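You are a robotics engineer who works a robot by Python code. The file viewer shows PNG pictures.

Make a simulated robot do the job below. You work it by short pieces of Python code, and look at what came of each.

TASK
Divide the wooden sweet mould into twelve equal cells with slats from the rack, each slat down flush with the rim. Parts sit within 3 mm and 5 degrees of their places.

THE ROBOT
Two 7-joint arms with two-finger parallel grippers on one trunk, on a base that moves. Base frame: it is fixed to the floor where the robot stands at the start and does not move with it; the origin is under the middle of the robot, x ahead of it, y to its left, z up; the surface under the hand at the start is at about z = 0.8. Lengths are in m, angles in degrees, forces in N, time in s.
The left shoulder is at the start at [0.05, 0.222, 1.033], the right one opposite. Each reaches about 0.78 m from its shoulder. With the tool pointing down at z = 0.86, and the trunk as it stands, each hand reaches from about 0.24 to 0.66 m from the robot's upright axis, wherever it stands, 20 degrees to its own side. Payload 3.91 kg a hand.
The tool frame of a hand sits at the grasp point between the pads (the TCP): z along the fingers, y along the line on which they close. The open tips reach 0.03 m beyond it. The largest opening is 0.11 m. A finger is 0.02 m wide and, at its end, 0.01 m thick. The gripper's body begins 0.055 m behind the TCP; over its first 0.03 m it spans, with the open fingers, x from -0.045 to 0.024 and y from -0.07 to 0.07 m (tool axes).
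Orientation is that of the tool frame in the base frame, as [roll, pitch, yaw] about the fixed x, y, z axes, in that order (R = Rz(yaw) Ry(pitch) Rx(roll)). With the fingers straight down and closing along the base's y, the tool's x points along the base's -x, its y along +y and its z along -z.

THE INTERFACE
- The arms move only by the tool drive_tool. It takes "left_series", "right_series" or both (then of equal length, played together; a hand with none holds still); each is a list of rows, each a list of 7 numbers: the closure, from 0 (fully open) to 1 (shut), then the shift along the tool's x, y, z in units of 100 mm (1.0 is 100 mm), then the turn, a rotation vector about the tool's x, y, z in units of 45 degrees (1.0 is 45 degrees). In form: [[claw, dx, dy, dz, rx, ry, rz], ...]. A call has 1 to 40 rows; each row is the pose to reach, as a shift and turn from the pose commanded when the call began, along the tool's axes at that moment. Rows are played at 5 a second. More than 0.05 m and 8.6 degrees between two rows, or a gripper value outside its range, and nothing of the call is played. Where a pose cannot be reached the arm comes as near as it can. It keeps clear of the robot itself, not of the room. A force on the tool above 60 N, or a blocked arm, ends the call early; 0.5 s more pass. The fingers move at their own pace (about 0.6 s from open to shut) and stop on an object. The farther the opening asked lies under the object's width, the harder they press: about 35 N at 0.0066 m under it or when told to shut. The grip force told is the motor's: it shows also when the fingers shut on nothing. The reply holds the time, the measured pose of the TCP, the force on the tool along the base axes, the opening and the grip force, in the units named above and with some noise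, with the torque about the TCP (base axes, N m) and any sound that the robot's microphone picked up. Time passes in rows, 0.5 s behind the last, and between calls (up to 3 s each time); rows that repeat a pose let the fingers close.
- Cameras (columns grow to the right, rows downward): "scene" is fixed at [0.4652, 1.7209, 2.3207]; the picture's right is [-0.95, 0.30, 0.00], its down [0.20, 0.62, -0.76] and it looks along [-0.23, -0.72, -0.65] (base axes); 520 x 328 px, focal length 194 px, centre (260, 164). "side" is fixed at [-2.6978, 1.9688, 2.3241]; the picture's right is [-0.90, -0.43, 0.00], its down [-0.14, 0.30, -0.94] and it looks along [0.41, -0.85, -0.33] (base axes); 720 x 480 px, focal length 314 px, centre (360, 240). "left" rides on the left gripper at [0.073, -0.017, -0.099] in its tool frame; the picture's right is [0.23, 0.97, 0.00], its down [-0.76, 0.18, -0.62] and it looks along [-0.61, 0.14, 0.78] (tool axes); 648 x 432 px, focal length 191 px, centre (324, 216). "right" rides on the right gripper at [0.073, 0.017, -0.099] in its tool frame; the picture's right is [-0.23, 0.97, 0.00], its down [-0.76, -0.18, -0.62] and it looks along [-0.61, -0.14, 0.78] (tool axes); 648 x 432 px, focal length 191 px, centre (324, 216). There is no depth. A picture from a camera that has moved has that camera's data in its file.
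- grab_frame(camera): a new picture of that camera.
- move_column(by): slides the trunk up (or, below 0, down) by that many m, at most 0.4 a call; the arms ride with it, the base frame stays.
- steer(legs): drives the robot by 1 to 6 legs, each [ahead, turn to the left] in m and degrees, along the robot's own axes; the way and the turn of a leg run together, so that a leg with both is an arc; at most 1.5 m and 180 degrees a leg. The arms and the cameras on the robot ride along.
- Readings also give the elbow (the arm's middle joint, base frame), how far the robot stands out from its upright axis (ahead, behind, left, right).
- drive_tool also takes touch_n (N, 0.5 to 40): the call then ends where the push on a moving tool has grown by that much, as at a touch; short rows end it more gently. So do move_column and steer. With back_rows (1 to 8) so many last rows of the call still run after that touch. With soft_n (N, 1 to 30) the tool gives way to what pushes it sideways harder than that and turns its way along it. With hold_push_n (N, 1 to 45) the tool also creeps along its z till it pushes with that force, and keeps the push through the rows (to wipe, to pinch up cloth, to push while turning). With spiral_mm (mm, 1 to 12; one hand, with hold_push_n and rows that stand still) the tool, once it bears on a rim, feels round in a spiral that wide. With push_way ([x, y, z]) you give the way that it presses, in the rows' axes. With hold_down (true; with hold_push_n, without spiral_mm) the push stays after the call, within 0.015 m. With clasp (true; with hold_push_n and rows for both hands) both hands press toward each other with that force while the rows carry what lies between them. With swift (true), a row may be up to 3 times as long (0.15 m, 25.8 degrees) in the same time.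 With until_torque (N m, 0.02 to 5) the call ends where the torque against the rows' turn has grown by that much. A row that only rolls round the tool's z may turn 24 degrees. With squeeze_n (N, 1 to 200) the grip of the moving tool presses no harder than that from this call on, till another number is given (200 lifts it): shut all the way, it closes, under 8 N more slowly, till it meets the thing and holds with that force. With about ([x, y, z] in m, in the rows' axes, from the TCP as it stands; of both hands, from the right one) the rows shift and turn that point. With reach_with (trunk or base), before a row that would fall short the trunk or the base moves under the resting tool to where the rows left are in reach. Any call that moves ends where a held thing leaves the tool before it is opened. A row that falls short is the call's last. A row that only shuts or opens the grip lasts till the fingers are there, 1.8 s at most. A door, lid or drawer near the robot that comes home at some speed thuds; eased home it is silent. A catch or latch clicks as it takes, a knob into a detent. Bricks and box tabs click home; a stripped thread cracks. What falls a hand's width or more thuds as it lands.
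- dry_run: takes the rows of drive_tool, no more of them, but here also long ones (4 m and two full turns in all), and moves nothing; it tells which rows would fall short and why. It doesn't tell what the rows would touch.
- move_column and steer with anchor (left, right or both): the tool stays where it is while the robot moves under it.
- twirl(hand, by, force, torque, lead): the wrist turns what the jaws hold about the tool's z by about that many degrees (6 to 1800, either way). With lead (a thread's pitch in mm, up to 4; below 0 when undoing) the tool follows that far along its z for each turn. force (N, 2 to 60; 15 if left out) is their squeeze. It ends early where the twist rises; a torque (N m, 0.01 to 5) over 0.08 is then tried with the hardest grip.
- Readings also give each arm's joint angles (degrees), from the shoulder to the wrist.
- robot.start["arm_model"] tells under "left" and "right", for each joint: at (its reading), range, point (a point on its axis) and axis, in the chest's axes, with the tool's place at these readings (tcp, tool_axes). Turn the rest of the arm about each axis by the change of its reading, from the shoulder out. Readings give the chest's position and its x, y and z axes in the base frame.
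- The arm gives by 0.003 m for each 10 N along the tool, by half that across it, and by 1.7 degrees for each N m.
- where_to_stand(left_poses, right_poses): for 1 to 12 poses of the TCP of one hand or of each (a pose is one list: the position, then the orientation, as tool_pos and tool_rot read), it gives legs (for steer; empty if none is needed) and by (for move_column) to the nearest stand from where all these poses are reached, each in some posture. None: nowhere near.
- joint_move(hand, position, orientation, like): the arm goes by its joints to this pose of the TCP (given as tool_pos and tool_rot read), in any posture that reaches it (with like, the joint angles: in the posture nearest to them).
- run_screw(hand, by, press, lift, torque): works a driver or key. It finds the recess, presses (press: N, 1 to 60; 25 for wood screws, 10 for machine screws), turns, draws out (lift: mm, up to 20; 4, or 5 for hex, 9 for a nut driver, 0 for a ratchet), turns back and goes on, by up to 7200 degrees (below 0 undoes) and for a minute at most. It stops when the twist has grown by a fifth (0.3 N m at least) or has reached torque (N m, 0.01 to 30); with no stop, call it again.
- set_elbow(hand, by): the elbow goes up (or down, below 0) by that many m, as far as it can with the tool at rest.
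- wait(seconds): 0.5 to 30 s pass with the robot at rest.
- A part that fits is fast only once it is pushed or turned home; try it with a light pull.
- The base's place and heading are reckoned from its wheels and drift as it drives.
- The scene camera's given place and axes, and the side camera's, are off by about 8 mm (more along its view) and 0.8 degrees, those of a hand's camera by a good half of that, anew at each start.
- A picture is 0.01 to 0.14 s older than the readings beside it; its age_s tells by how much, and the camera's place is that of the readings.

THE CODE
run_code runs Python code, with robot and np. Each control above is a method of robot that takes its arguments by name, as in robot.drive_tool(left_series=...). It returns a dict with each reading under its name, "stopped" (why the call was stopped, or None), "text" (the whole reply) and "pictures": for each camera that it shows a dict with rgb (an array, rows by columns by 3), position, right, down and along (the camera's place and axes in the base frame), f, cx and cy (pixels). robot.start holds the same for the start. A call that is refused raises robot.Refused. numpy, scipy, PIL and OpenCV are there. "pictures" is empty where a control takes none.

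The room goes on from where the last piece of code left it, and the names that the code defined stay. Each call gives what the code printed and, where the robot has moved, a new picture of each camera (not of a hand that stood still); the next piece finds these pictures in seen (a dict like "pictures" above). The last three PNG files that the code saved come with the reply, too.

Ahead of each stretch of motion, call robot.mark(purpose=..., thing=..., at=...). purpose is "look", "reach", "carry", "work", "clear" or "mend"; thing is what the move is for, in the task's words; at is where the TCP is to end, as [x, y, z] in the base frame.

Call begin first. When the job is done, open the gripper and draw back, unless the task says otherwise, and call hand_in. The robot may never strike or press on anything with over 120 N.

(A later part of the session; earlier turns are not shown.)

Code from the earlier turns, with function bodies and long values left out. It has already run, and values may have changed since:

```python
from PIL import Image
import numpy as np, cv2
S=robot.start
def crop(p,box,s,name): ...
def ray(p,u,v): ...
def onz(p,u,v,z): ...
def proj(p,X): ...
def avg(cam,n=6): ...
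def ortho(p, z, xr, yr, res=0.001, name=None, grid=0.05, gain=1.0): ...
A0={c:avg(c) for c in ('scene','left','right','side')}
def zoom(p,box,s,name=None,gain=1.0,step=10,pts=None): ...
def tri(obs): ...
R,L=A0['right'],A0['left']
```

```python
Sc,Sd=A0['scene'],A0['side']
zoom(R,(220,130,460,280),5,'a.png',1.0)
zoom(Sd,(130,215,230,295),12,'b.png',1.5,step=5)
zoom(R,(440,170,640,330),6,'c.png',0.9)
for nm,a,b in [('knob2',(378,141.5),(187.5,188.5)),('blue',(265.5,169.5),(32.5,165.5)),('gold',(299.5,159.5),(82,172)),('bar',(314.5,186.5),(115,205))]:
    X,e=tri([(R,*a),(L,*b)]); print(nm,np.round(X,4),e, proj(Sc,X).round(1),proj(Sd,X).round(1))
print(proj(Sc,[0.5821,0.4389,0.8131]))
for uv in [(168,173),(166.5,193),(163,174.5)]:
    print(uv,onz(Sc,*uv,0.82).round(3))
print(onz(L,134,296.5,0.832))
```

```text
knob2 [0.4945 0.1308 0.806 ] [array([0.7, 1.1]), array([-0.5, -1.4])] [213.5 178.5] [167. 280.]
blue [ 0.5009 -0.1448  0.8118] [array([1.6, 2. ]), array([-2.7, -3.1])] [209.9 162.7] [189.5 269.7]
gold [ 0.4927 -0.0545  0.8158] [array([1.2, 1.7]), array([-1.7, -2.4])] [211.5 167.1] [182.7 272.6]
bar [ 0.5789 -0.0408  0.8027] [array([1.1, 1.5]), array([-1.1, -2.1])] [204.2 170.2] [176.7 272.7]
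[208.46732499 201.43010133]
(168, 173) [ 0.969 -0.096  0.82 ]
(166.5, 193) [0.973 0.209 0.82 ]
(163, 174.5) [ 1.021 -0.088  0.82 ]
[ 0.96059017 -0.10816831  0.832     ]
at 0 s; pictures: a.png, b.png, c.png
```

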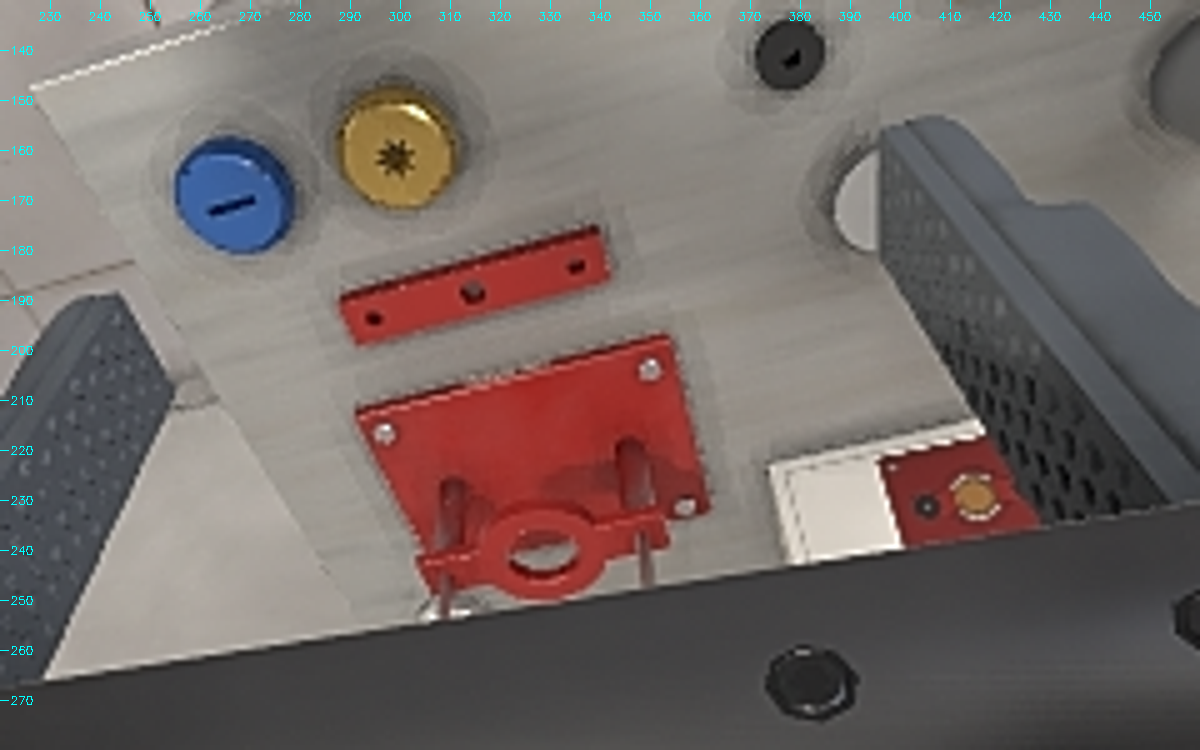

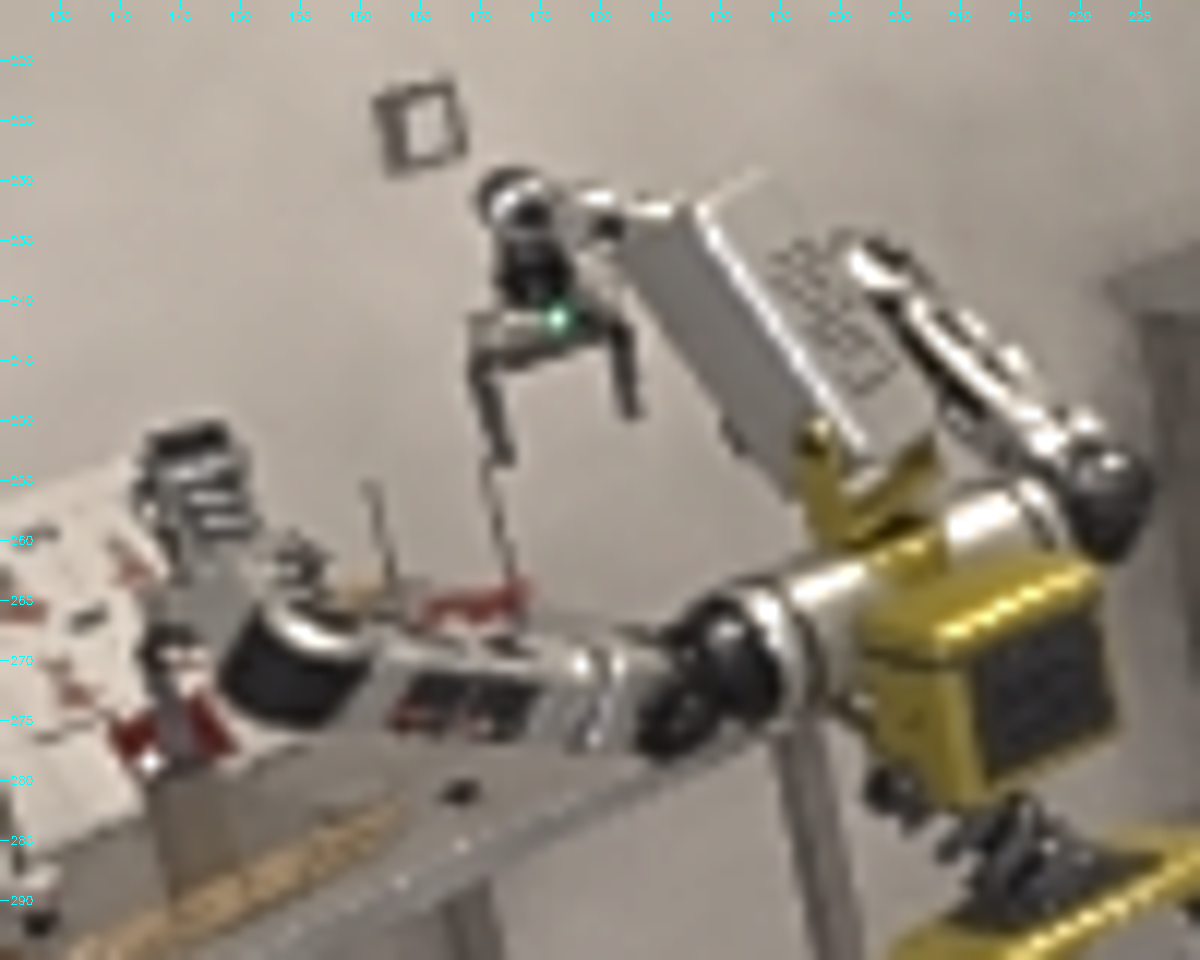

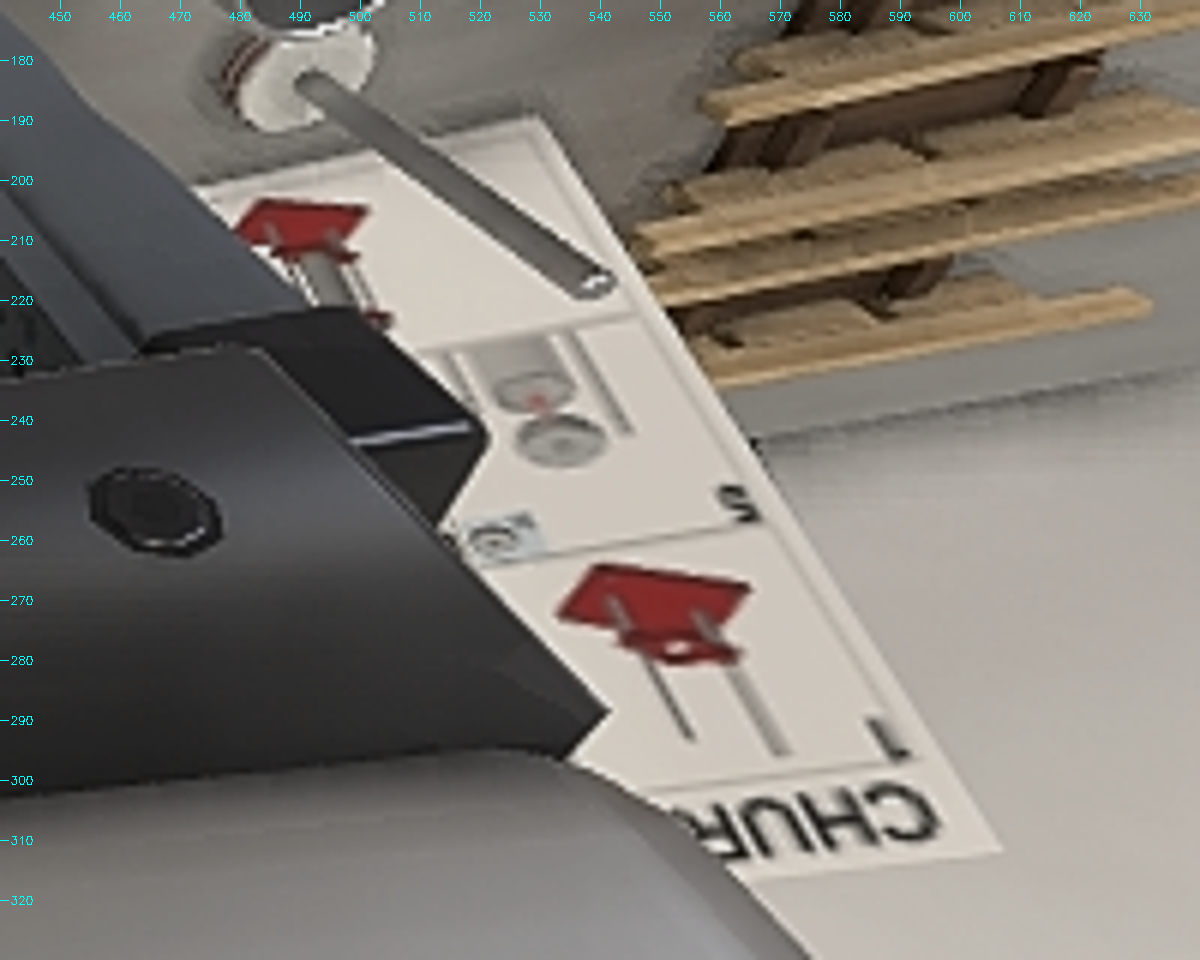

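```python
from scipy.spatial.transform import Rotation as Rot
from scipy.optimize import least_squares
def corr(p,c):
    # c: shift (3, camera axes), rotvec (3, camera axes)
    M=np.stack([p['right'],p['down'],p['along']],1)
    U,_,Vt=np.linalg.svd(M); M=U@Vt
    q=dict(p); q['position']=p['position']+M@c[:3]
    M2=M@Rot.from_rotvec(c[3:]).as_matrix()
    q['right'],q['down'],q['along']=M2.T
    return q
obs={
'knob1':dict(right=(516,150.5),left=(320.3,241.3),scene=(209.9,204.1)),
'knob2':dict(right=(378,141.5),left=(187.5,188.5),scene=(215.1,180.4),side=(168.3,280.7)),
'blue':dict(right=(266.5,171),left=(32.5,165.5),scene=(211.5,165.0)),
'gold':dict(right=(299.3,161.5),left=(82,172),scene=(212.6,169.5)),
'bar':dict(right=(314.5,188.3),left=(115,205),scene=(205.7,172.4)),
'bar1':dict(right=(295,193.7),left=(87.3,201.6)),
'bar2':dict(right=(335.2,183.2),left=(141.6,208.3)),
'screw':dict(right=(297,216.6),left=(94.5,225)),
'cardBL':dict(right=(530,189),scene=(197,215),side=(115,292)),
'cardTL':dict(right=(607,311.5),scene=(170.8,202.7),side=(100,266.8)),
'cardBR':dict(right=(373,223),scene=(191.8,183.8)),
'mouldNRb':dict(right=(605,40),left=(376,191)),
'mouldFRb':dict(right=(552,155.5),left=(351,254)),
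'mouldFRt':dict(right=(575.5,165.5),scene=(206.3,210),side=(118.5,291.5)),
'mouldNLt':dict(left=(506,223.7),side=(101.5,308.5)),
'slatL':dict(right=(588,75),left=(357,209.5),side=(135.3,294.5)),
'n1':dict(right=(529.5,92),left=(316.5,205)),'n2':dict(right=(492,103),left=(287,201)),'n3':dict(right=(456,113.5),left=(256.7,197)),
'rodtop':dict(right=(539,217),scene=(198.5,193.3),side=(128.5,275.8)),
'rodA':dict(left=(8,335.5),side=(170.3,252.5)),'rodB':dict(left=(80,339),side=(160.8,255)),
'tabNL':dict(left=(540,204),scene=(245,243.3),side=(90,323)),
}
cams=['left','right','scene','side']; names=list(obs)
X0=np.array([tri([(A0[c],*uv) for c,uv in obs[n].items()])[0] for n in names])
def res(x):
    C=x[:24].reshape(4,6); X=x[24:].reshape(-1,3); r=[]
    Q={c:corr(A0[c],C[i]) for i,c in enumerate(cams)}
    for j,n in enumerate(names):
        for c,uv in obs[n].items(): r+=list((proj(Q[c],X[j])-uv)/0.5)
    for i,c in enumerate(cams):
        s=0.55 if i<2 else 1
        r+=list(C[i,:3]/(0.005*s))+list(C[i,3:]/np.radians(0.5*s))
    return np.array(r)
sol=least_squares(res,np.r_[np.zeros(24),X0.ravel()],loss='soft_l1')
C0=sol.x[:24].reshape(4,6); X=sol.x[24:].reshape(-1,3)
print(np.c_[C0[:,:3]*1000,np.degrees(C0[:,3:])].round(2))
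Q0={c:corr(A0[c],C0[i]) for i,c in enumerate(cams)}
for j,n in enumerate(names): print(n,X[j].round(4),[(proj(Q0[c],X[j])-uv).round(1).tolist() for c,uv in obs[n].items()])
ortho(Q0['scene'],0.80,(-0.2,1.2),(-1.4,1.1),0.002,'a.png',gain=1.8,grid=0.1)
zoom(A0['left'],(110,275,160,315),20,'b.png',1.2,step=5)
zoom(A0['scene'],(155,165,180,200),28,'c.png',2.0,step=5)
```

```text
[[ 0.12 -1.32 -3.88  0.04  0.02  0.08]
 [ 1.27  0.61  3.1  -0.1   0.02 -0.05]
 [-1.84 -1.12  0.59  0.51 -0.39  0.45]
 [-0.08 -0.09 -0.68  0.22 -0.18 -0.06]]
knob1 [0.5851 0.44   0.8099] [[-0.1, -0.2], [0.1, 0.3], [0.1, -0.0]]
knob2 [0.4944 0.1298 0.8067] [[0.2, 0.2], [-0.1, -0.2], [0.1, 0.2], [0.0, 0.2]]
blue [ 0.5019 -0.1433  0.8141] [[0.2, 0.2], [-0.0, -0.2], [-0.1, -0.2]]
gold [ 0.4956 -0.0573  0.8153] [[-0.1, -0.0], [0.0, 0.1], [0.2, -0.3]]
bar [ 0.5816 -0.0426  0.8032] [[0.1, 0.1], [-0.0, -0.1], [-0.1, -0.0]]
bar1 [ 0.5854 -0.0993  0.8034] [[-0.0, -0.0], [0.0, 0.0]]
bar2 [0.5776 0.0143 0.8045] [[-0.1, -0.1], [0.0, 0.1]]
screw [ 0.6631 -0.1192  0.8032] [[-0.1, -0.2], [0.0, 0.2]]
cardBL [0.7155 0.5249 0.8029] [[0.1, 0.2], [-0.0, 0.1], [1.3, 0.9]]
cardTL [0.8688 0.5354 1.0612] [[-0.0, -0.0], [0.1, -0.3], [-0.4, 0.0]]
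cardBR [0.7395 0.1019 0.8055] [[-0.0, 0.1], [0.2, 0.2]]
mouldNRb [0.4106 0.5251 0.8009] [[0.2, 0.3], [-0.1, -0.5]]
mouldFRb [0.6244 0.5388 0.8004] [[0.0, 0.1], [-0.0, -0.1]]
mouldFRt [0.6255 0.5395 0.8552] [[-0.0, -0.1], [-0.4, 0.4], [0.1, -0.8]]
mouldNLt [0.3944 0.7984 0.8578] [[0.0, 0.0], [0.1, 0.2]]
slatL [0.4508 0.4914 0.8323] [[-0.2, -0.5], [0.1, 1.2], [-0.2, -0.0]]
n1 [0.4573 0.4034 0.8309] [[-0.0, -0.1], [0.0, 0.1]]
n2 [0.4614 0.3414 0.8305] [[0.0, 0.0], [-0.0, -0.0]]
n3 [0.4663 0.2792 0.8286] [[0.2, 0.3], [-0.1, -0.3]]
rodtop [0.6615 0.4059 0.9546] [[-0.0, -0.0], [-0.0, 0.2], [0.0, -0.3]]
rodA [ 0.7041 -0.0786  1.0326] [[-0.0, -0.1], [-0.3, -0.5]]
rodB [0.7068 0.024  1.0295] [[0.0, 0.1], [0.3, 0.2]]
tabNL [0.3604 0.9188 0.7932] [[0.0, -0.1], [-0.3, -0.2], [-0.3, 0.1]]
at 0 s; pictures: a.png, b.png, c.png
```

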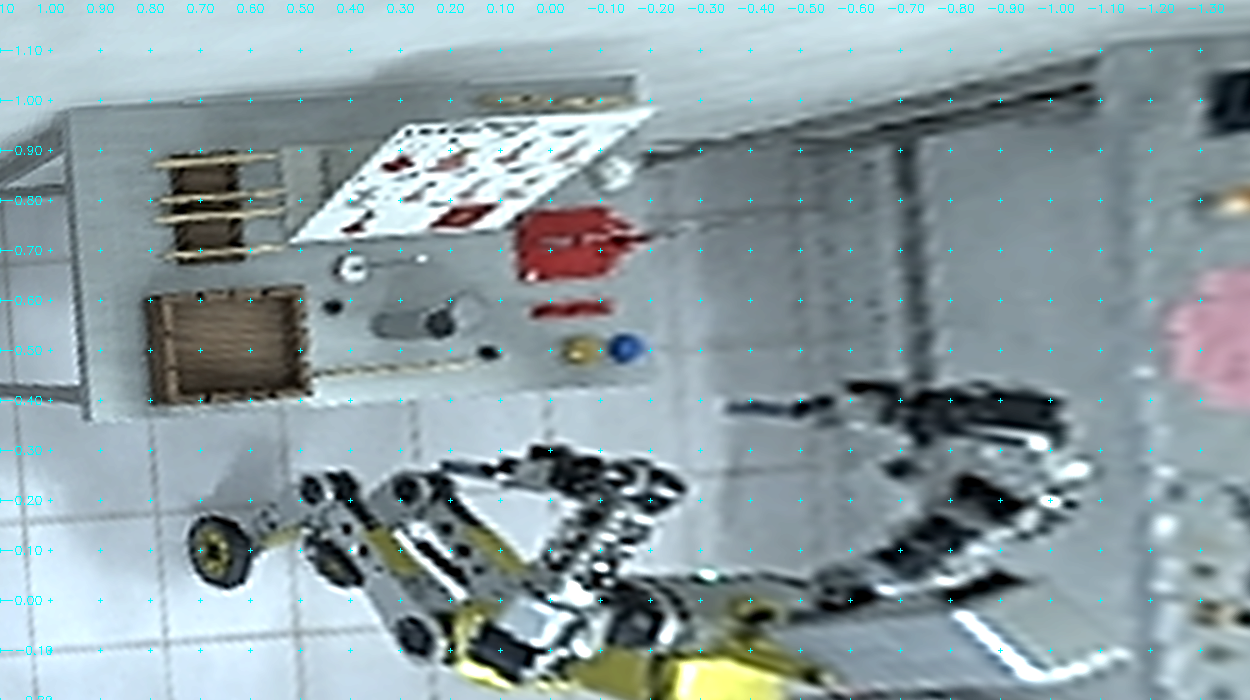

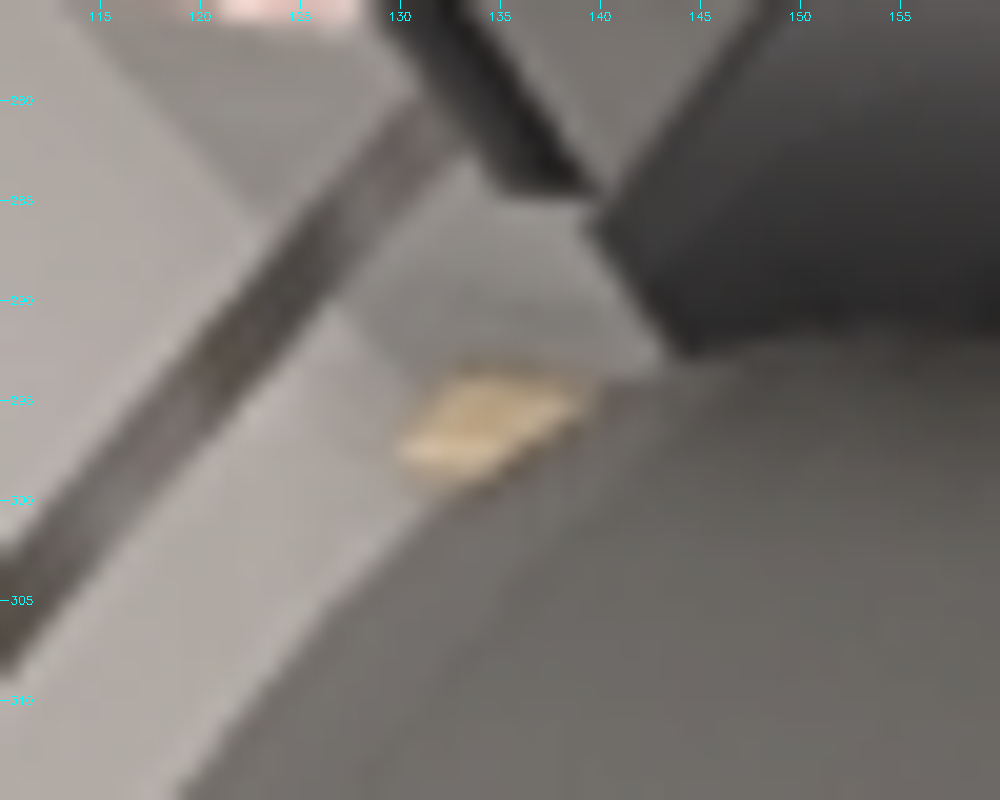

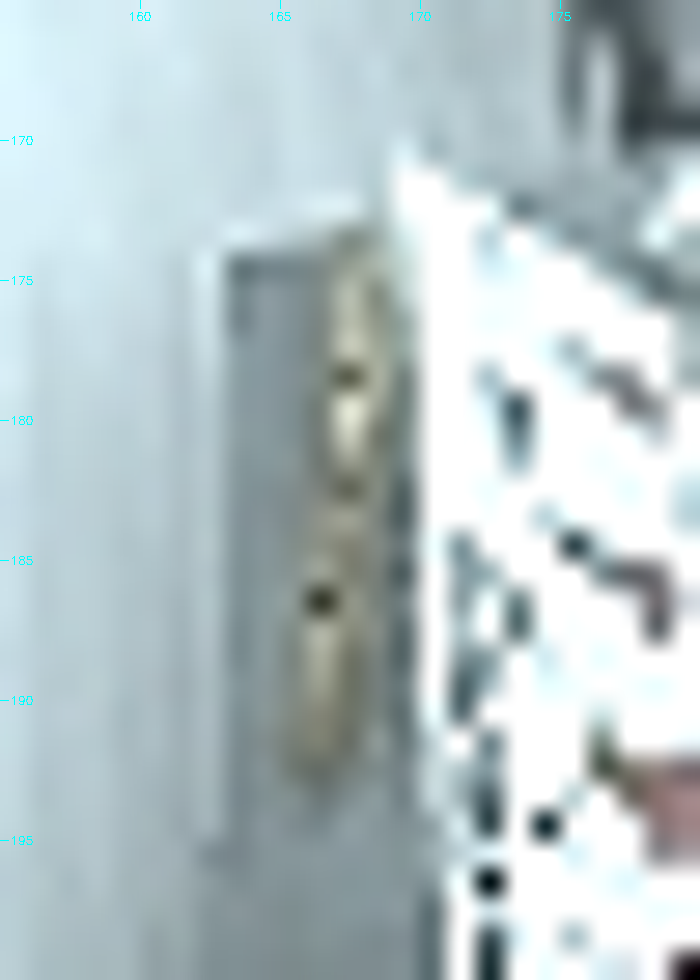

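```python
Sc,Sd,L,R=Q0['scene'],Q0['side'],Q0['left'],Q0['right']
zoom(A0['scene'],(130,85,290,215),7,'a.png',1.8)
ortho(Sc,0.0,(-1.2,1.4),(-2.0,1.8),0.003,'b.png',gain=1.8,grid=0.2)
ortho(Sd,0.0,(-1.2,1.4),(-2.0,1.8),0.003,'c.png',gain=1.5,grid=0.2)
print('switch',tri([(Sc,147.5,135),(Sd,165,225.5)]))
print('slat end',tri([(Sc,167.7,173.2),(L,130.3,297.7)]))
for uv in [(167.7,173.2),(167.4,178.4),(167.2,182.5),(166.5,186.5),(166,193)]:
    print(uv,onz(Sc,*uv,0.83).round(3))
for uv in [(163,174),(163,195),(164,270),(218,163.5)]:
    print(uv,onz(Sc,*uv,0.8).round(3))
print(onz(R,227,148,0.8),onz(L,130.3,297.7,0.83))
```

```text
switch (array([ 1.07317285, -0.30983471,  1.24141989]), [array([0.1, 0.3]), array([ 0.1, -0.3])])
slat end (array([ 0.99246735, -0.14060007,  0.82268391]), [array([0., 0.]), array([-0.2,  0.1])])
(167.7, 173.2) [ 0.99  -0.132  0.83 ]
(167.4, 178.4) [ 0.99  -0.044  0.83 ]
(167.2, 182.5) [0.989 0.022 0.83 ]
(166.5, 186.5) [0.993 0.082 0.83 ]
(166, 193) [0.994 0.176 0.83 ]
(163, 174) [ 1.052 -0.172  0.8  ]
(163, 195) [1.032 0.164 0.8  ]
(164, 270) [0.981 0.94  0.8  ]
(218, 163.5) [ 0.422 -0.16   0.8  ]
[ 0.431511   -0.21621216  0.8       ] [ 0.9749598  -0.12866843  0.83      ]
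at 0 s; pictures: a.png, b.png, c.png
```

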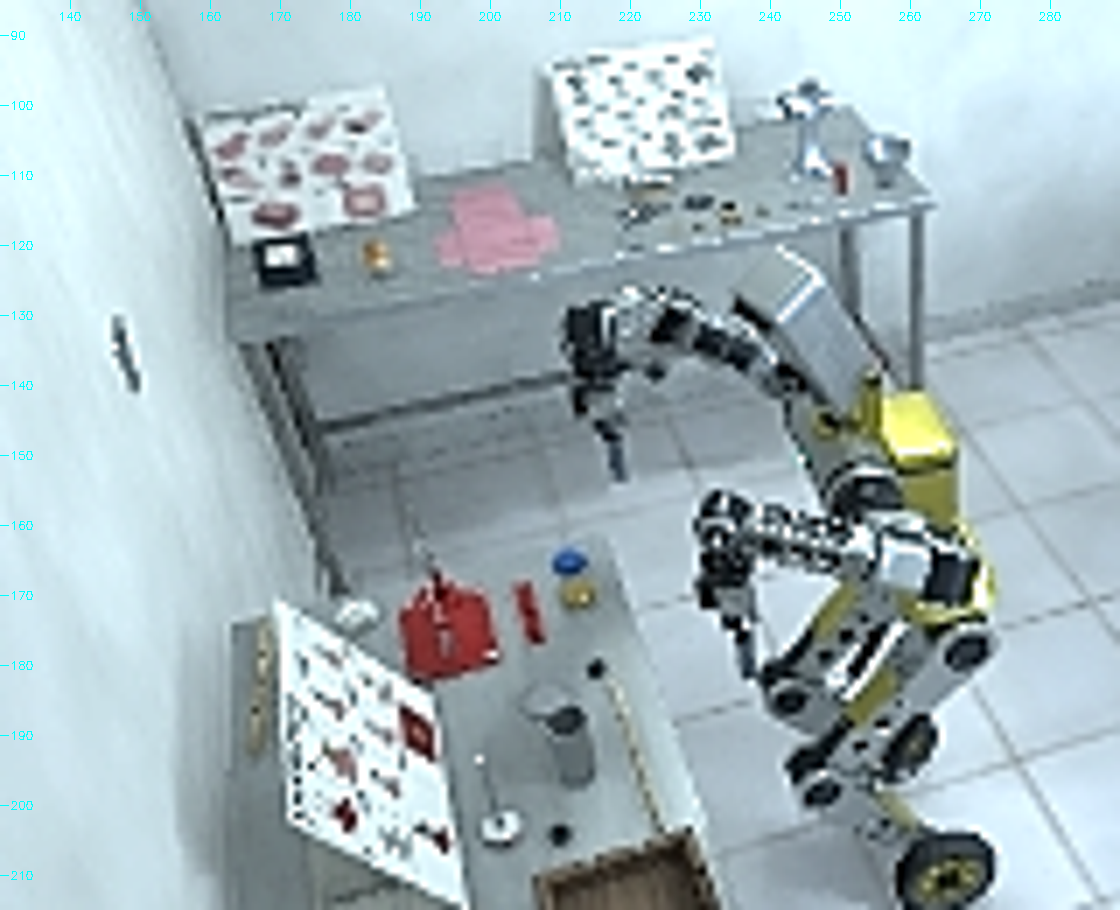

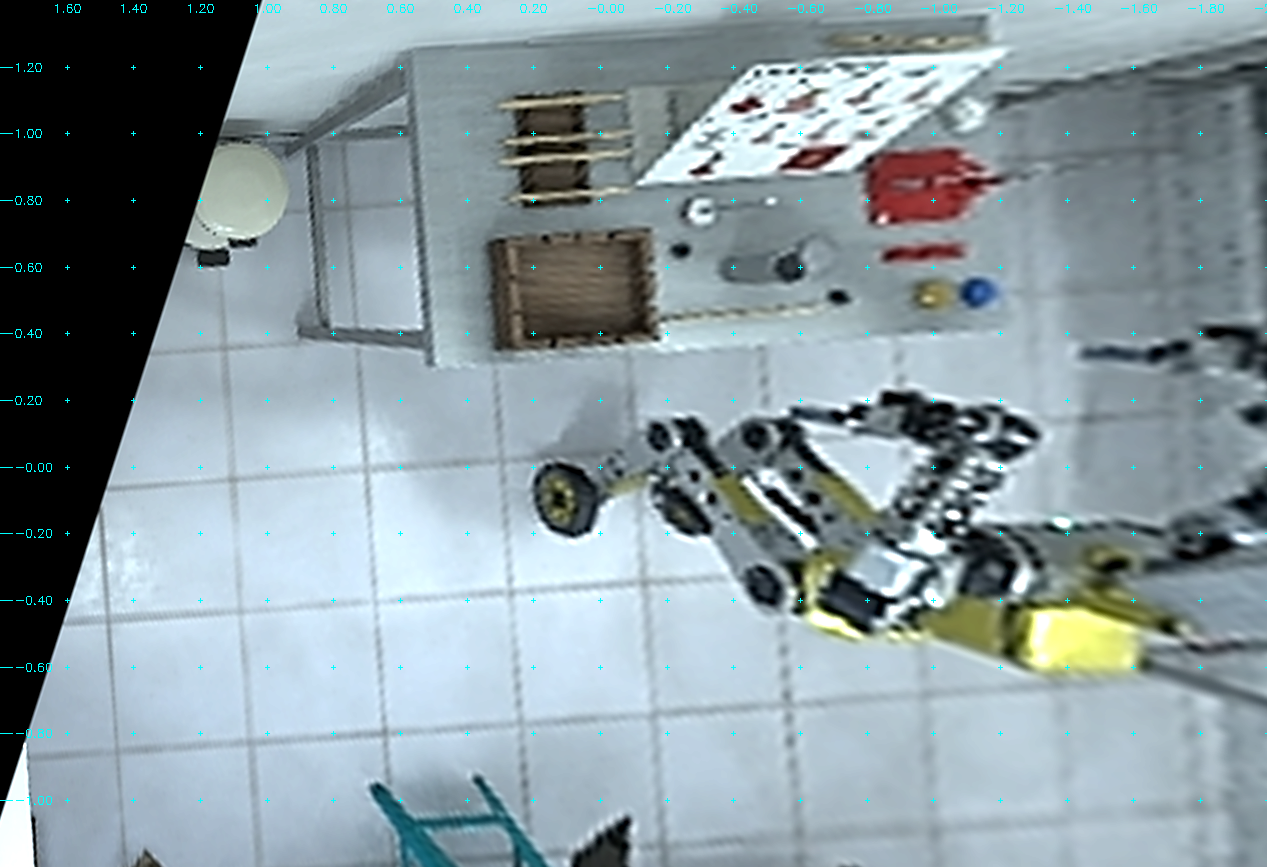

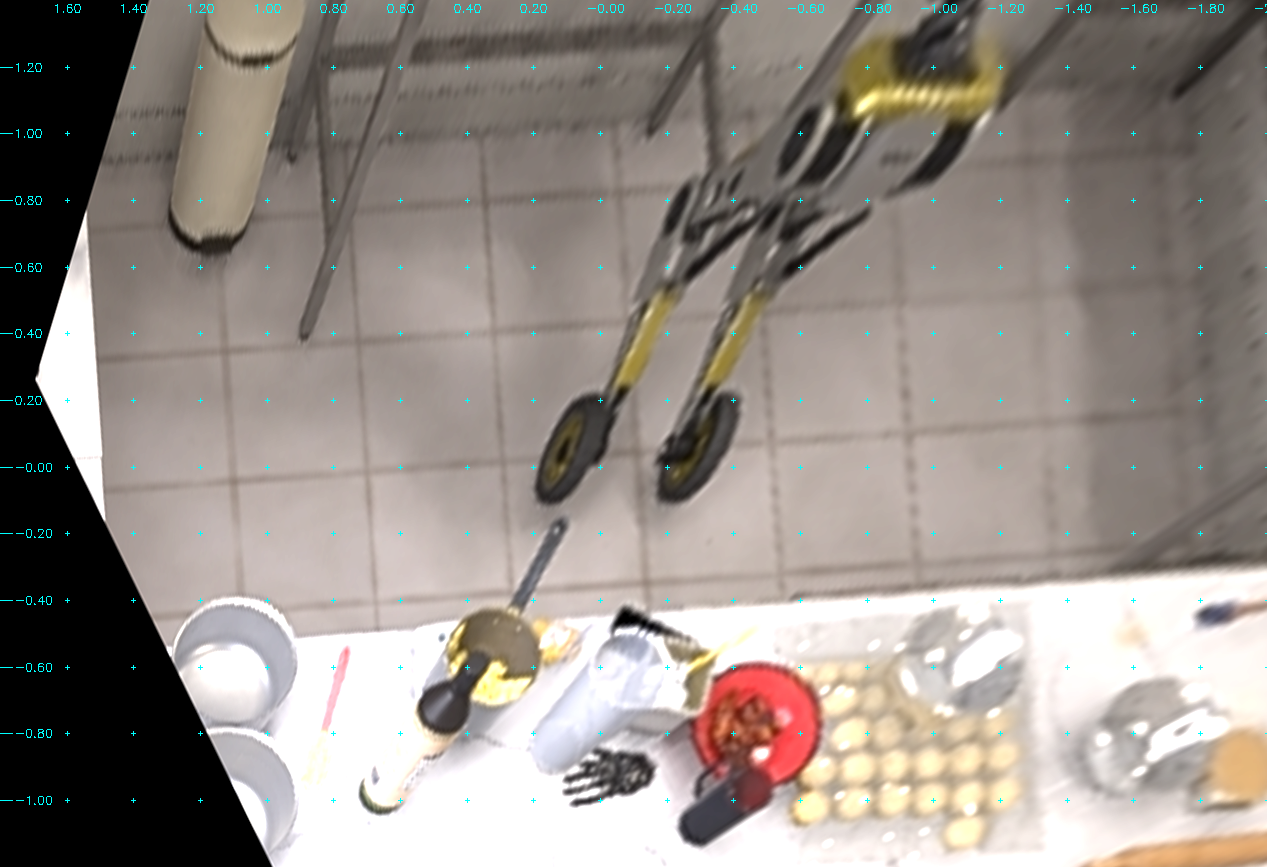

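```python
def plane(p,O,eu,ev,ur,vr,res,gain=1.0,tick=0.02):
    us=np.arange(ur[0],ur[1],res); vs=np.arange(vr[1],vr[0],-res)
    V,U=np.meshgrid(vs,us,indexing='ij')
    X=np.asarray(O)+U[...,None]*np.asarray(eu)+V[...,None]*np.asarray(ev)
    uv=proj(p,X)
    im=cv2.remap(p['rgb'],(uv[...,0]-0.5).astype(np.float32),(uv[...,1]-0.5).astype(np.float32),cv2.INTER_CUBIC)
    im=np.clip(im.astype(float)*gain,0,255).astype(np.uint8).copy()
    if tick:
        for u in np.arange(np.ceil(ur[0]/tick)*tick,ur[1],tick):
            c=int(round((u-ur[0])/res)); cv2.line(im,(c,0),(c,8),(0,255,255),1); cv2.putText(im,'%d'%round(u*1000),(c-12,20),0,0.38,(0,255,255),1)
        for v in np.arange(np.ceil(vr[0]/tick)*tick,vr[1],tick):
            r=int(round((vr[1]-v)/res)); cv2.line(im,(0,r),(8,r),(0,255,255),1); cv2.putText(im,'%d'%round(v*1000),(10,r+4),0,0.38,(0,255,255),1)
    return im
ends=[((198.3,215.8),(202.2,238.3)),((189.7,217.8),(193.3,242.8)),((185.5,218.8),(188.4,243.3)),((177.3,222),(179.4,247))]
for a,b in ends:
    A,B=onz(Sc,*a,0.842),onz(Sc,*b,0.842); print(A.round(3),B.round(3),np.linalg.norm(A-B).round(3))
print(tri([(Sc,179.4,247),(R,632,220.5)]),tri([(Sc,198.3,215.8),(R,561,190)]),tri([(Sc,189.7,217.8),(R,549.5,211.5)]))
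th=np.radians(3.6); ey=np.array([-np.sin(th),np.cos(th),0]); ez=np.array([0,0,1.])
ims=[]
for a,b in ends:
    M=(onz(Sc,*a,0.842)+onz(Sc,*b,0.842))/2; O=M-ey*M[1]; O[2]=0; O[0]-=0.004
    ims.append(plane(R,O,ey,ez,(0.5,0.85),(0.79,0.87),0.0003,1.2))
Image.fromarray(np.vstack(ims)).save('a.png')
O=np.array([0.4614,0.3414,0])-ey*0.3414; O[0]-=0.004
Image.fromarray(np.vstack([plane(L,O,ey,ez,(0.17,0.52),(0.78,0.85),0.0003,1.3),plane(R,O,ey,ez,(0.17,0.52),(0.78,0.85),0.0003,1.2)])).save('b.png')
# robot's own profile
Image.fromarray(np.hstack([plane(Sc,[0,0.2,0],[1,0,0],ez,(-0.4,0.5),(0,1.4),0.0015,1.8,0.1),plane(Sd,[0,0.2,0],[1,0,0],ez,(-0.4,0.5),(0,1.4),0.0015,1.5,0.1)])).save('c.png')
```

```text
[0.698 0.567 0.842] [0.684 0.798 0.842] 0.232
[0.773 0.565 0.842] [0.755 0.815 0.842] 0.251
[0.809 0.564 0.842] [0.792 0.808 0.842] 0.244
[0.878 0.575 0.842] [0.861 0.817 0.842] 0.242
(array([0.86397407, 0.81331656, 0.83731409]), [array([-0.2, -0.1]), array([ 0.3, -0.6])]) (array([0.70168391, 0.56250376, 0.83838858]), [array([-0.3, -0.1]), array([ 0.5, -1.2])]) (array([0.77291185, 0.56457563, 0.8414541 ]), [array([0., 0.]), array([-0. ,  0.1])])
at 0 s; pictures: a.png, b.png, c.png
```

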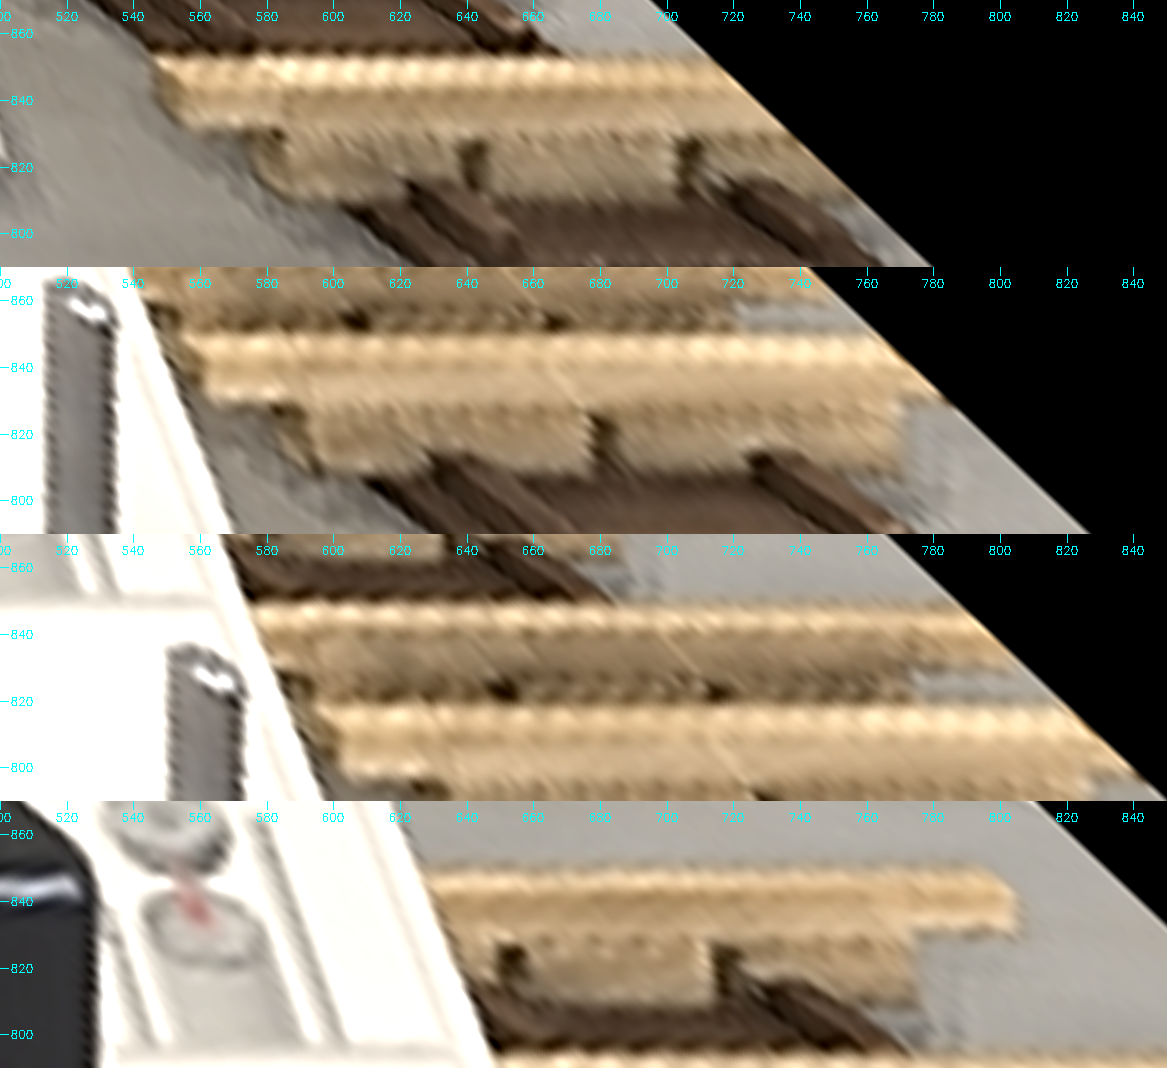

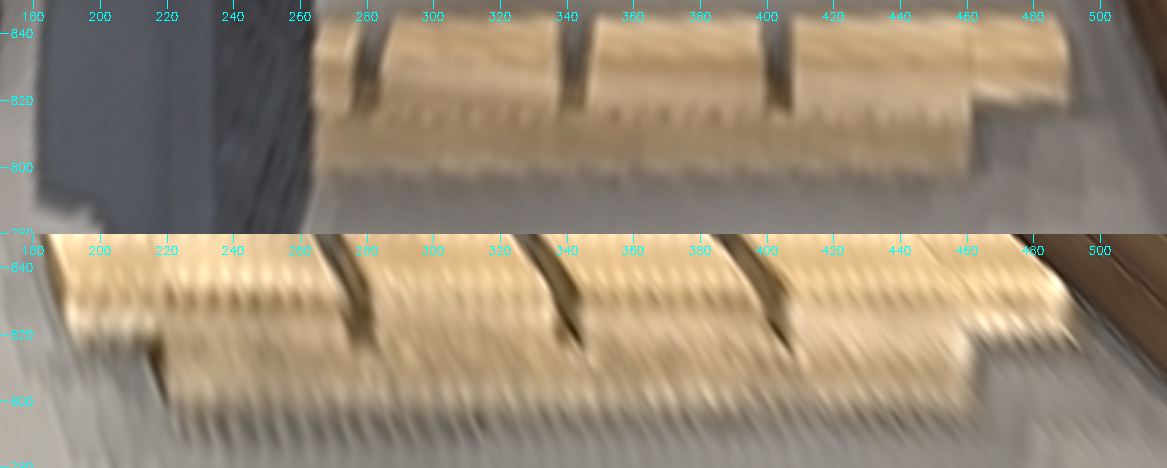

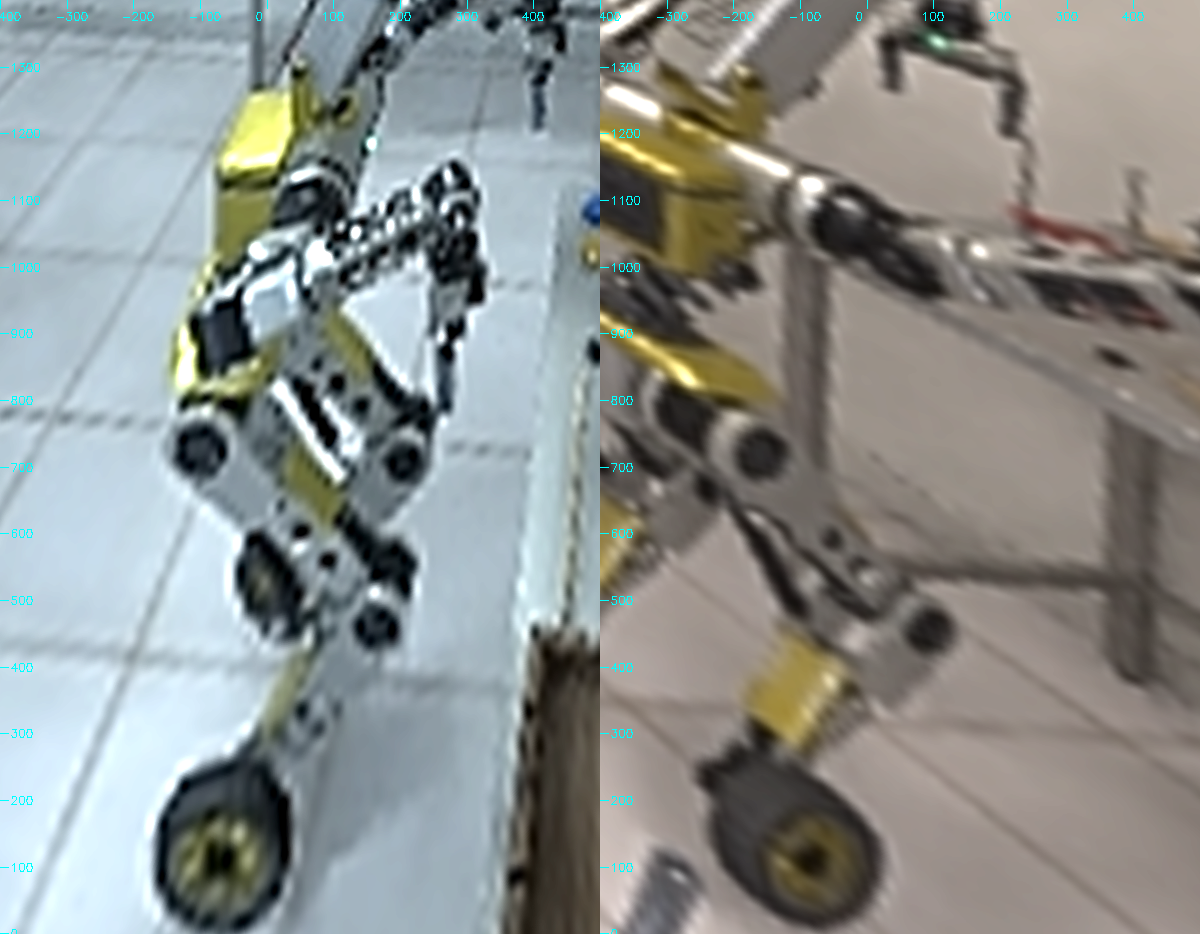

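```python
AM=S['arm_model']
def fk(h,q,full=False):
    m=AM[h]; Rm=np.eye(3); t=np.zeros(3); pts=[]
    for i in range(7):
        a=np.array(m['axis'][i]); a/=np.linalg.norm(a); p=np.array(m['point'][i])
        pts.append(Rm@p+t)
        Ri=Rot.from_rotvec(a*np.radians(q[i]-m['at'][i])).as_matrix()
        t=t+Rm@(p-Ri@p); Rm=Rm@Ri
    P_=Rm@np.array(m['tcp'])+t; T=Rm@np.array(m['tool_axes']).T
    return (P_,T,pts) if full else (P_,T)
def Rz(a): return Rot.from_euler('z',a,degrees=True).as_matrix()
def down(xdir_deg,lean=None):
    # tool pointing down with its x along the given compass angle
    a=np.radians(xdir_deg); x=np.array([np.cos(a),np.sin(a),0]); z=np.array([0,0,-1.]); T=np.stack([x,np.cross(z,x),z],1)
    if lean is not None: T=Rot.from_rotvec(np.radians(lean)).as_matrix()@T
    return T
def rpy(T): return Rot.from_matrix(T).as_euler('xyz',degrees=True)
def Rof(e): return Rot.from_euler('xyz',e,degrees=True).as_matrix()
def ik(h,pos,T,stand,q0,w=0.0005):
    x,y,hd,zc=stand; Rb=Rz(hd); pc=Rb.T@(np.array(pos)-[x,y,zc]); Tc=Rb.T@T
    lo,hi=np.array(AM[h]['range']).T
    def f(q):
        p,t=fk(h,q); return np.r_[(p-pc)*1000,np.degrees(Rot.from_matrix(Tc.T@t).as_rotvec())*2,(q-q0)*w]
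    s=least_squares(f,np.clip(q0,lo+1,hi-1),bounds=(lo,hi),max_nfev=60)
    p,t,pts=fk(h,s.x,True)
    return s.x,np.linalg.norm(s.fun[:6]),Rb@pts[3]+[x,y,zc]
def pose(p,T): return [float(v) for v in list(p)+list(rpy(T))]
print(robot.where_to_stand(left_poses=[pose([0.985,0.02,0.845],down(-86.4,[0,-12,0])),pose([0.96,0.02,1.0],down(-86.4))]))
for xd in (-86.4,93.6):
    lp=[pose([0.87,0.695,0.855],down(xd)),pose([0.69,0.68,0.855],down(xd)),pose([0.542,0.67,0.87],down(xd))]+[pose([0.51,y,0.87],down(183.6)) for y in (0.606,0.73)]
    print(xd,robot.where_to_stand(left_poses=lp))
    print(xd,'right',robot.where_to_stand(right_poses=lp))
# gripper body width from own camera
def tool_cam(h):
    r=S; T=Rof(r[h+'_tool_rot']); p=np.array(r[h+'_tool_pos']); c=A0[h]
    q=dict(c); q['position']=np.array([0.073,0.017 if h=='right' else -0.017,-0.099])
    for k in ('right','down','along'): q[k]=T.T@c[k]
    return q
tc=tool_cam('right')
def onx(p,u,v,x):
    d=ray(p,u,v); return p['position']+d*(x-p['position'][0])/d[0]
for uv in [(108,337),(541,293),(152,277),(484,228),(520,243),(648,420),(30,432)]: print(uv,onx(tc,*uv,0.024).round(4))
for uv in [(397,155),(411,152),(243,189),(255,207),(396,181)]: print(uv,onz(tc,*uv,0.03).round(4))
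```

```text
{'stopped': None, 'text': 'legs: [[0.0, -41.2], [0.7973, 0.0], [0.0, 41.2]]\nby: 0.0', 'legs': [[0.0, -41.2], [0.7973, 0.0], [0.0, 41.2]], 'by': 0.0, 'pictures': {}}
-86.4 {'stopped': None, 'text': 'legs: [[0.0, 63.4], [0.5031, 0.0], [0.0, -78.4]]\nby: -0.1', 'legs': [[0.0, 63.4], [0.5031, 0.0], [0.0, -78.4]], 'by': -0.1, 'pictures': {}}
-86.4 right {'stopped': None, 'text': 'legs: [[0.0, 77.5], [0.6915, 0.0], [0.0, -17.5]]\nby: -0.2', 'legs': [[0.0, 77.5], [0.6915, 0.0], [0.0, -17.5]], 'by': -0.2, 'pictures': {}}
93.6 {'stopped': None, 'text': 'legs: [[0.0, 63.4], [0.5031, 0.0], [0.0, -78.4]]\nby: -0.1', 'legs': [[0.0, 63.4], [0.5031, 0.0], [0.0, -78.4]], 'by': -0.1, 'pictures': {}}
93.6 right {'stopped': None, 'text': 'legs: [[0.0, 77.5], [0.6915, 0.0], [0.0, -17.5]]\nby: -0.2', 'legs': [[0.0, 77.5], [0.6915, 0.0], [0.0, -17.5]], 'by': -0.2, 'pictures': {}}
(108, 337) [ 0.024  -0.0625 -0.0763]
(541, 293) [ 0.024   0.0545 -0.0768]
(152, 277) [ 0.024  -0.0644 -0.0549]
(484, 228) [ 0.024   0.0556 -0.0559]
(520, 243) [ 0.024   0.0603 -0.0631]
(648, 420) [ 0.024   0.053  -0.0959]
(30, 432) [ 0.024  -0.0634 -0.0957]
(397, 155) [0.0139 0.055  0.03  ]
(411, 152) [0.0139 0.0643 0.03  ]
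(243, 189) [ 0.0132 -0.0615  0.03  ]
(255, 207) [-0.0049 -0.0601  0.03  ]
(396, 181) [-0.0065  0.0544  0.03  ]
at 0 s; pictures: scene, side
```

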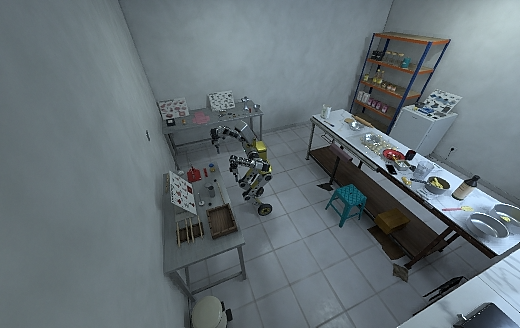

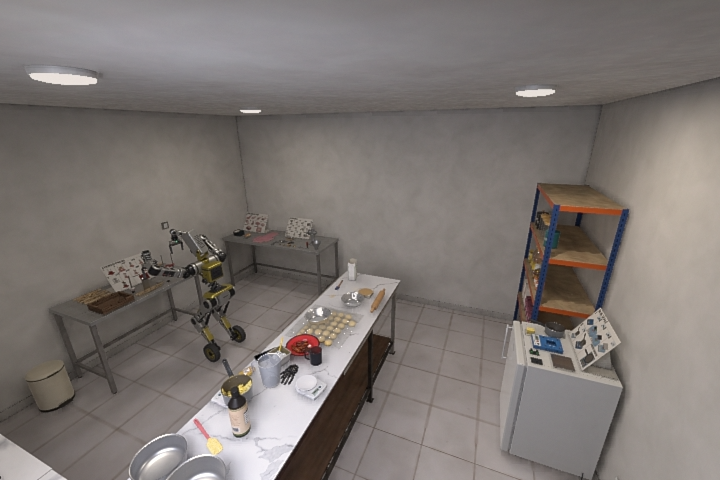

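```python
np.set_printoptions(suppress=True,precision=4,linewidth=160)
qL=np.array(S['left_joint angles']); qR=np.array(S['right_joint angles'])
def path_ik(h,poses,stand,q0,n=6):
    q=q0.copy(); x,y,hd,zc=stand; p,T=fk(h,q); p=Rz(hd)@p+[x,y,zc]; T=Rz(hd)@T; out=[]
    for (p1,T1) in poses:
        rv=Rot.from_matrix(T1@T.T).as_rotvec()
        for s in np.linspace(0,1,n+1)[1:]:
            q,e,el=ik(h,p+(np.array(p1)-p)*s,Rot.from_rotvec(rv*s).as_matrix()@T,stand,q,w=0.02)
        p,T=np.array(p1),T1; print('  ',np.round(p,3),'q',q.round(0),'err',round(e,1),'elbow',el.round(3))
    return q
for stand in [(0.45,-0.56,-10,1.18),(0.55,-0.56,0,1.18),(0.55,-0.56,0,1.13)]:
    print(stand); path_ik('left',[([0.96,-0.05,1.0],down(-88)),([0.988,0.02,0.845],down(-88,[0,-8,0]))],stand,qL)
for stand in [(0.225,0.45,-15,1.03),(0.2,0.45,-25,1.1),(0.17,0.42,-35,1.13),(0.13,0.45,-50,1.13)]:
    print(stand); path_ik('left',[([0.542,0.67,1.0],down(-86.4)),([0.478,0.665,0.87],down(-86.4)),([0.462,0.342,0.85],down(-86.4)),([0.69,0.68,0.855],down(-86.4)),([0.87,0.695,0.855],down(-86.4)),([0.87,0.695,0.95],down(-86.4)),([0.51,0.606,0.87],down(183.6)),([0.51,0.73,0.87],down(183.6))],stand,qL)
```

```text
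(0.45, -0.56, -10, 1.18)
   [ 0.96 -0.05  1.  ] q [-42. 117.  11.  64. 125. -71.  83.] err 0.0 elbow [ 0.69  -0.11   1.272]
   [0.988 0.02  0.845] q [-66. 120.   0.  59. 156. -30.  61.] err 31.0 elbow [ 0.724 -0.121  1.222]
(0.55, -0.56, 0, 1.18)
   [ 0.96 -0.05  1.  ] q [-31. 118.   7.  84. 118. -68.  90.] err 0.0 elbow [ 0.69  -0.076  1.29 ]
   [0.988 0.02  0.845] q [-66. 127.   0.  65. 158. -33.  58.] err 9.0 elbow [ 0.77  -0.099  1.234]
(0.55, -0.56, 0, 1.13)
   [ 0.96 -0.05  1.  ] q [-25. 120.   6.  83. 121. -74.  89.] err 0.0 elbow [ 0.682 -0.082  1.26 ]
   [0.988 0.02  0.845] q [-62. 116.  19.  64. 129. -50.  72.] err 0.0 elbow [ 0.73  -0.073  1.178]
(0.225, 0.45, -15, 1.03)
   [0.542 0.67  1.   ] q [ 19. 145.  -3. 134. 144. -71. 132.] err 0.0 elbow [0.316 0.832 1.267]
   [0.478 0.665 0.87 ] q [ -1. 132.  -8. 144. 128. -60. 144.] err 36.5 elbow [0.412 0.86  1.227]
   [0.462 0.342 0.85 ] q [-66. 147.  63. 129. 121. -37. 172.] err 88.4 elbow [0.601 0.732 1.127]
   [0.69  0.68  0.855] q [-32. 124.  19. 112. 111. -64. 141.] err 0.0 elbow [0.498 0.859 1.164]
   [0.87  0.695 0.855] q [-66. 143.  36.  53. 130. -74. 110.] err 0.0 elbow [0.597 0.757 1.115]
   [0.87  0.695 0.95 ] q [-58. 145.  37.  48. 131. -86. 107.] err 0.0 elbow [0.586 0.749 1.149]
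   [0.51  0.606 0.87 ] q [-34. 120.  38. 144. 112. -72.  86.] err 16.7 elbow [0.496 0.867 1.154]
   [0.51 0.73 0.87] q [ -37.   67.   55.  144.   97. -115.   58.] err 11.2 elbow [0.355 0.936 0.943]
(0.2, 0.45, -25, 1.1)
   [0.542 0.67  1.   ] q [ 27. 140. -26. 143. 127. -64. 139.] err 0.0 elbow [0.345 0.846 1.306]
   [0.478 0.665 0.87 ] q [ 24. 114. -51. 144. 101. -62. 151.] err 36.8 elbow [0.428 0.896 1.203]
   [0.462 0.342 0.85 ] q [ 143.  -21. -145.  122.  164.  -17.  172.] err 4.4 elbow [0.45  0.448 1.309]
   [0.69  0.68  0.855] q [ 134.   86. -147.  113.   88.  -77.  144.] err 0.0 elbow [0.496 0.884 1.111]
   [0.87  0.695 0.855] q [ 105.   54. -135.   55.  117.  -70.  112.] err 0.0 elbow [0.604 0.762 1.136]
   [0.87  0.695 0.95 ] q [ 118.   54. -135.   56.  116.  -82.  112.] err 0.0 elbow [0.593 0.769 1.174]
   [0.51  0.606 0.87 ] q [ 127.   84. -140.  144.   90.  -81.   86.] err 21.9 elbow [0.504 0.879 1.113]
   [0.51 0.73 0.87] q [ 111.  128. -113.  144.   81.  -97.   47.] err 9.1 elbow [0.3   0.918 1.032]
(0.17, 0.42, -35, 1.13)
   [0.542 0.67  1.   ] q [ 39. 147. -55. 141. 119. -61. 128.] err 0.0 elbow [0.321 0.8   1.323]
   [0.478 0.665 0.87 ] q [ 34. 131. -84. 144.  90. -40. 140.] err 20.4 elbow [0.396 0.825 1.28 ]
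   [0.462 0.342 0.85 ] q [   5.   20.  -31.  139.   26. -115.  172.] err 34.6 elbow [0.425 0.623 0.849]
   [0.69  0.68  0.855] q [ -23.   54.   36.  108.   60. -107.  124.] err 0.0 elbow [0.44  0.805 0.972]
   [0.87  0.695 0.855] q [ 42.  57.  -9.  48.  47. -98.  98.] err 0.0 elbow [0.583 0.704 1.019]
   [0.87  0.695 0.95 ] q [  53.   60.  -11.   51.   45. -110.   99.] err 0.0 elbow [0.595 0.706 1.054]
   [0.51  0.606 0.87 ] q [ -44.   47.   41.  144.   70. -110.   61.] err 16.6 elbow [0.367 0.83  0.98 ]
   [0.51 0.73 0.87] q [-66.  29.  68. 139.  69. -99.  29.] err 0.0 elbow [0.244 0.834 1.021]
(0.13, 0.45, -50, 1.13)
   [0.542 0.67  1.   ] q [ 82. 147. -73. 138. 104. -93. 136.] err 0.0 elbow [0.317 0.85  1.169]
   [0.478 0.665 0.87 ] q [  46.  143. -103.  144.   87.  -39.  139.] err 12.5 elbow [0.374 0.806 1.285]
   [0.462 0.342 0.85 ] q [ 117.   47. -147.  120.  120.  -46.  172.] err 56.0 elbow [0.619 0.539 1.211]
   [0.69  0.68  0.855] q [ 121.  126. -118.  105.   72.  -92.  126.] err 0.0 elbow [0.437 0.819 1.04 ]
   [0.87  0.695 0.855] q [ 107.   81. -141.   41.  118.  -70.   98.] err 0.0 elbow [0.595 0.697 1.132]
   [0.87  0.695 0.95 ] q [ 129.   86. -133.   45.   94.  -89.  102.] err 0.0 elbow [0.582 0.717 1.142]
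   [0.51  0.606 0.87 ] q [ 109.  141. -118.  144.   74.  -94.   60.] err 11.4 elbow [0.355 0.841 1.05 ]
   [0.51 0.73 0.87] q [  46.  147. -106.  135.   91.  -36.   36.] err 0.0 elbow [0.357 0.803 1.293]
at 0 s; pictures: none, as the robot has not moved
```

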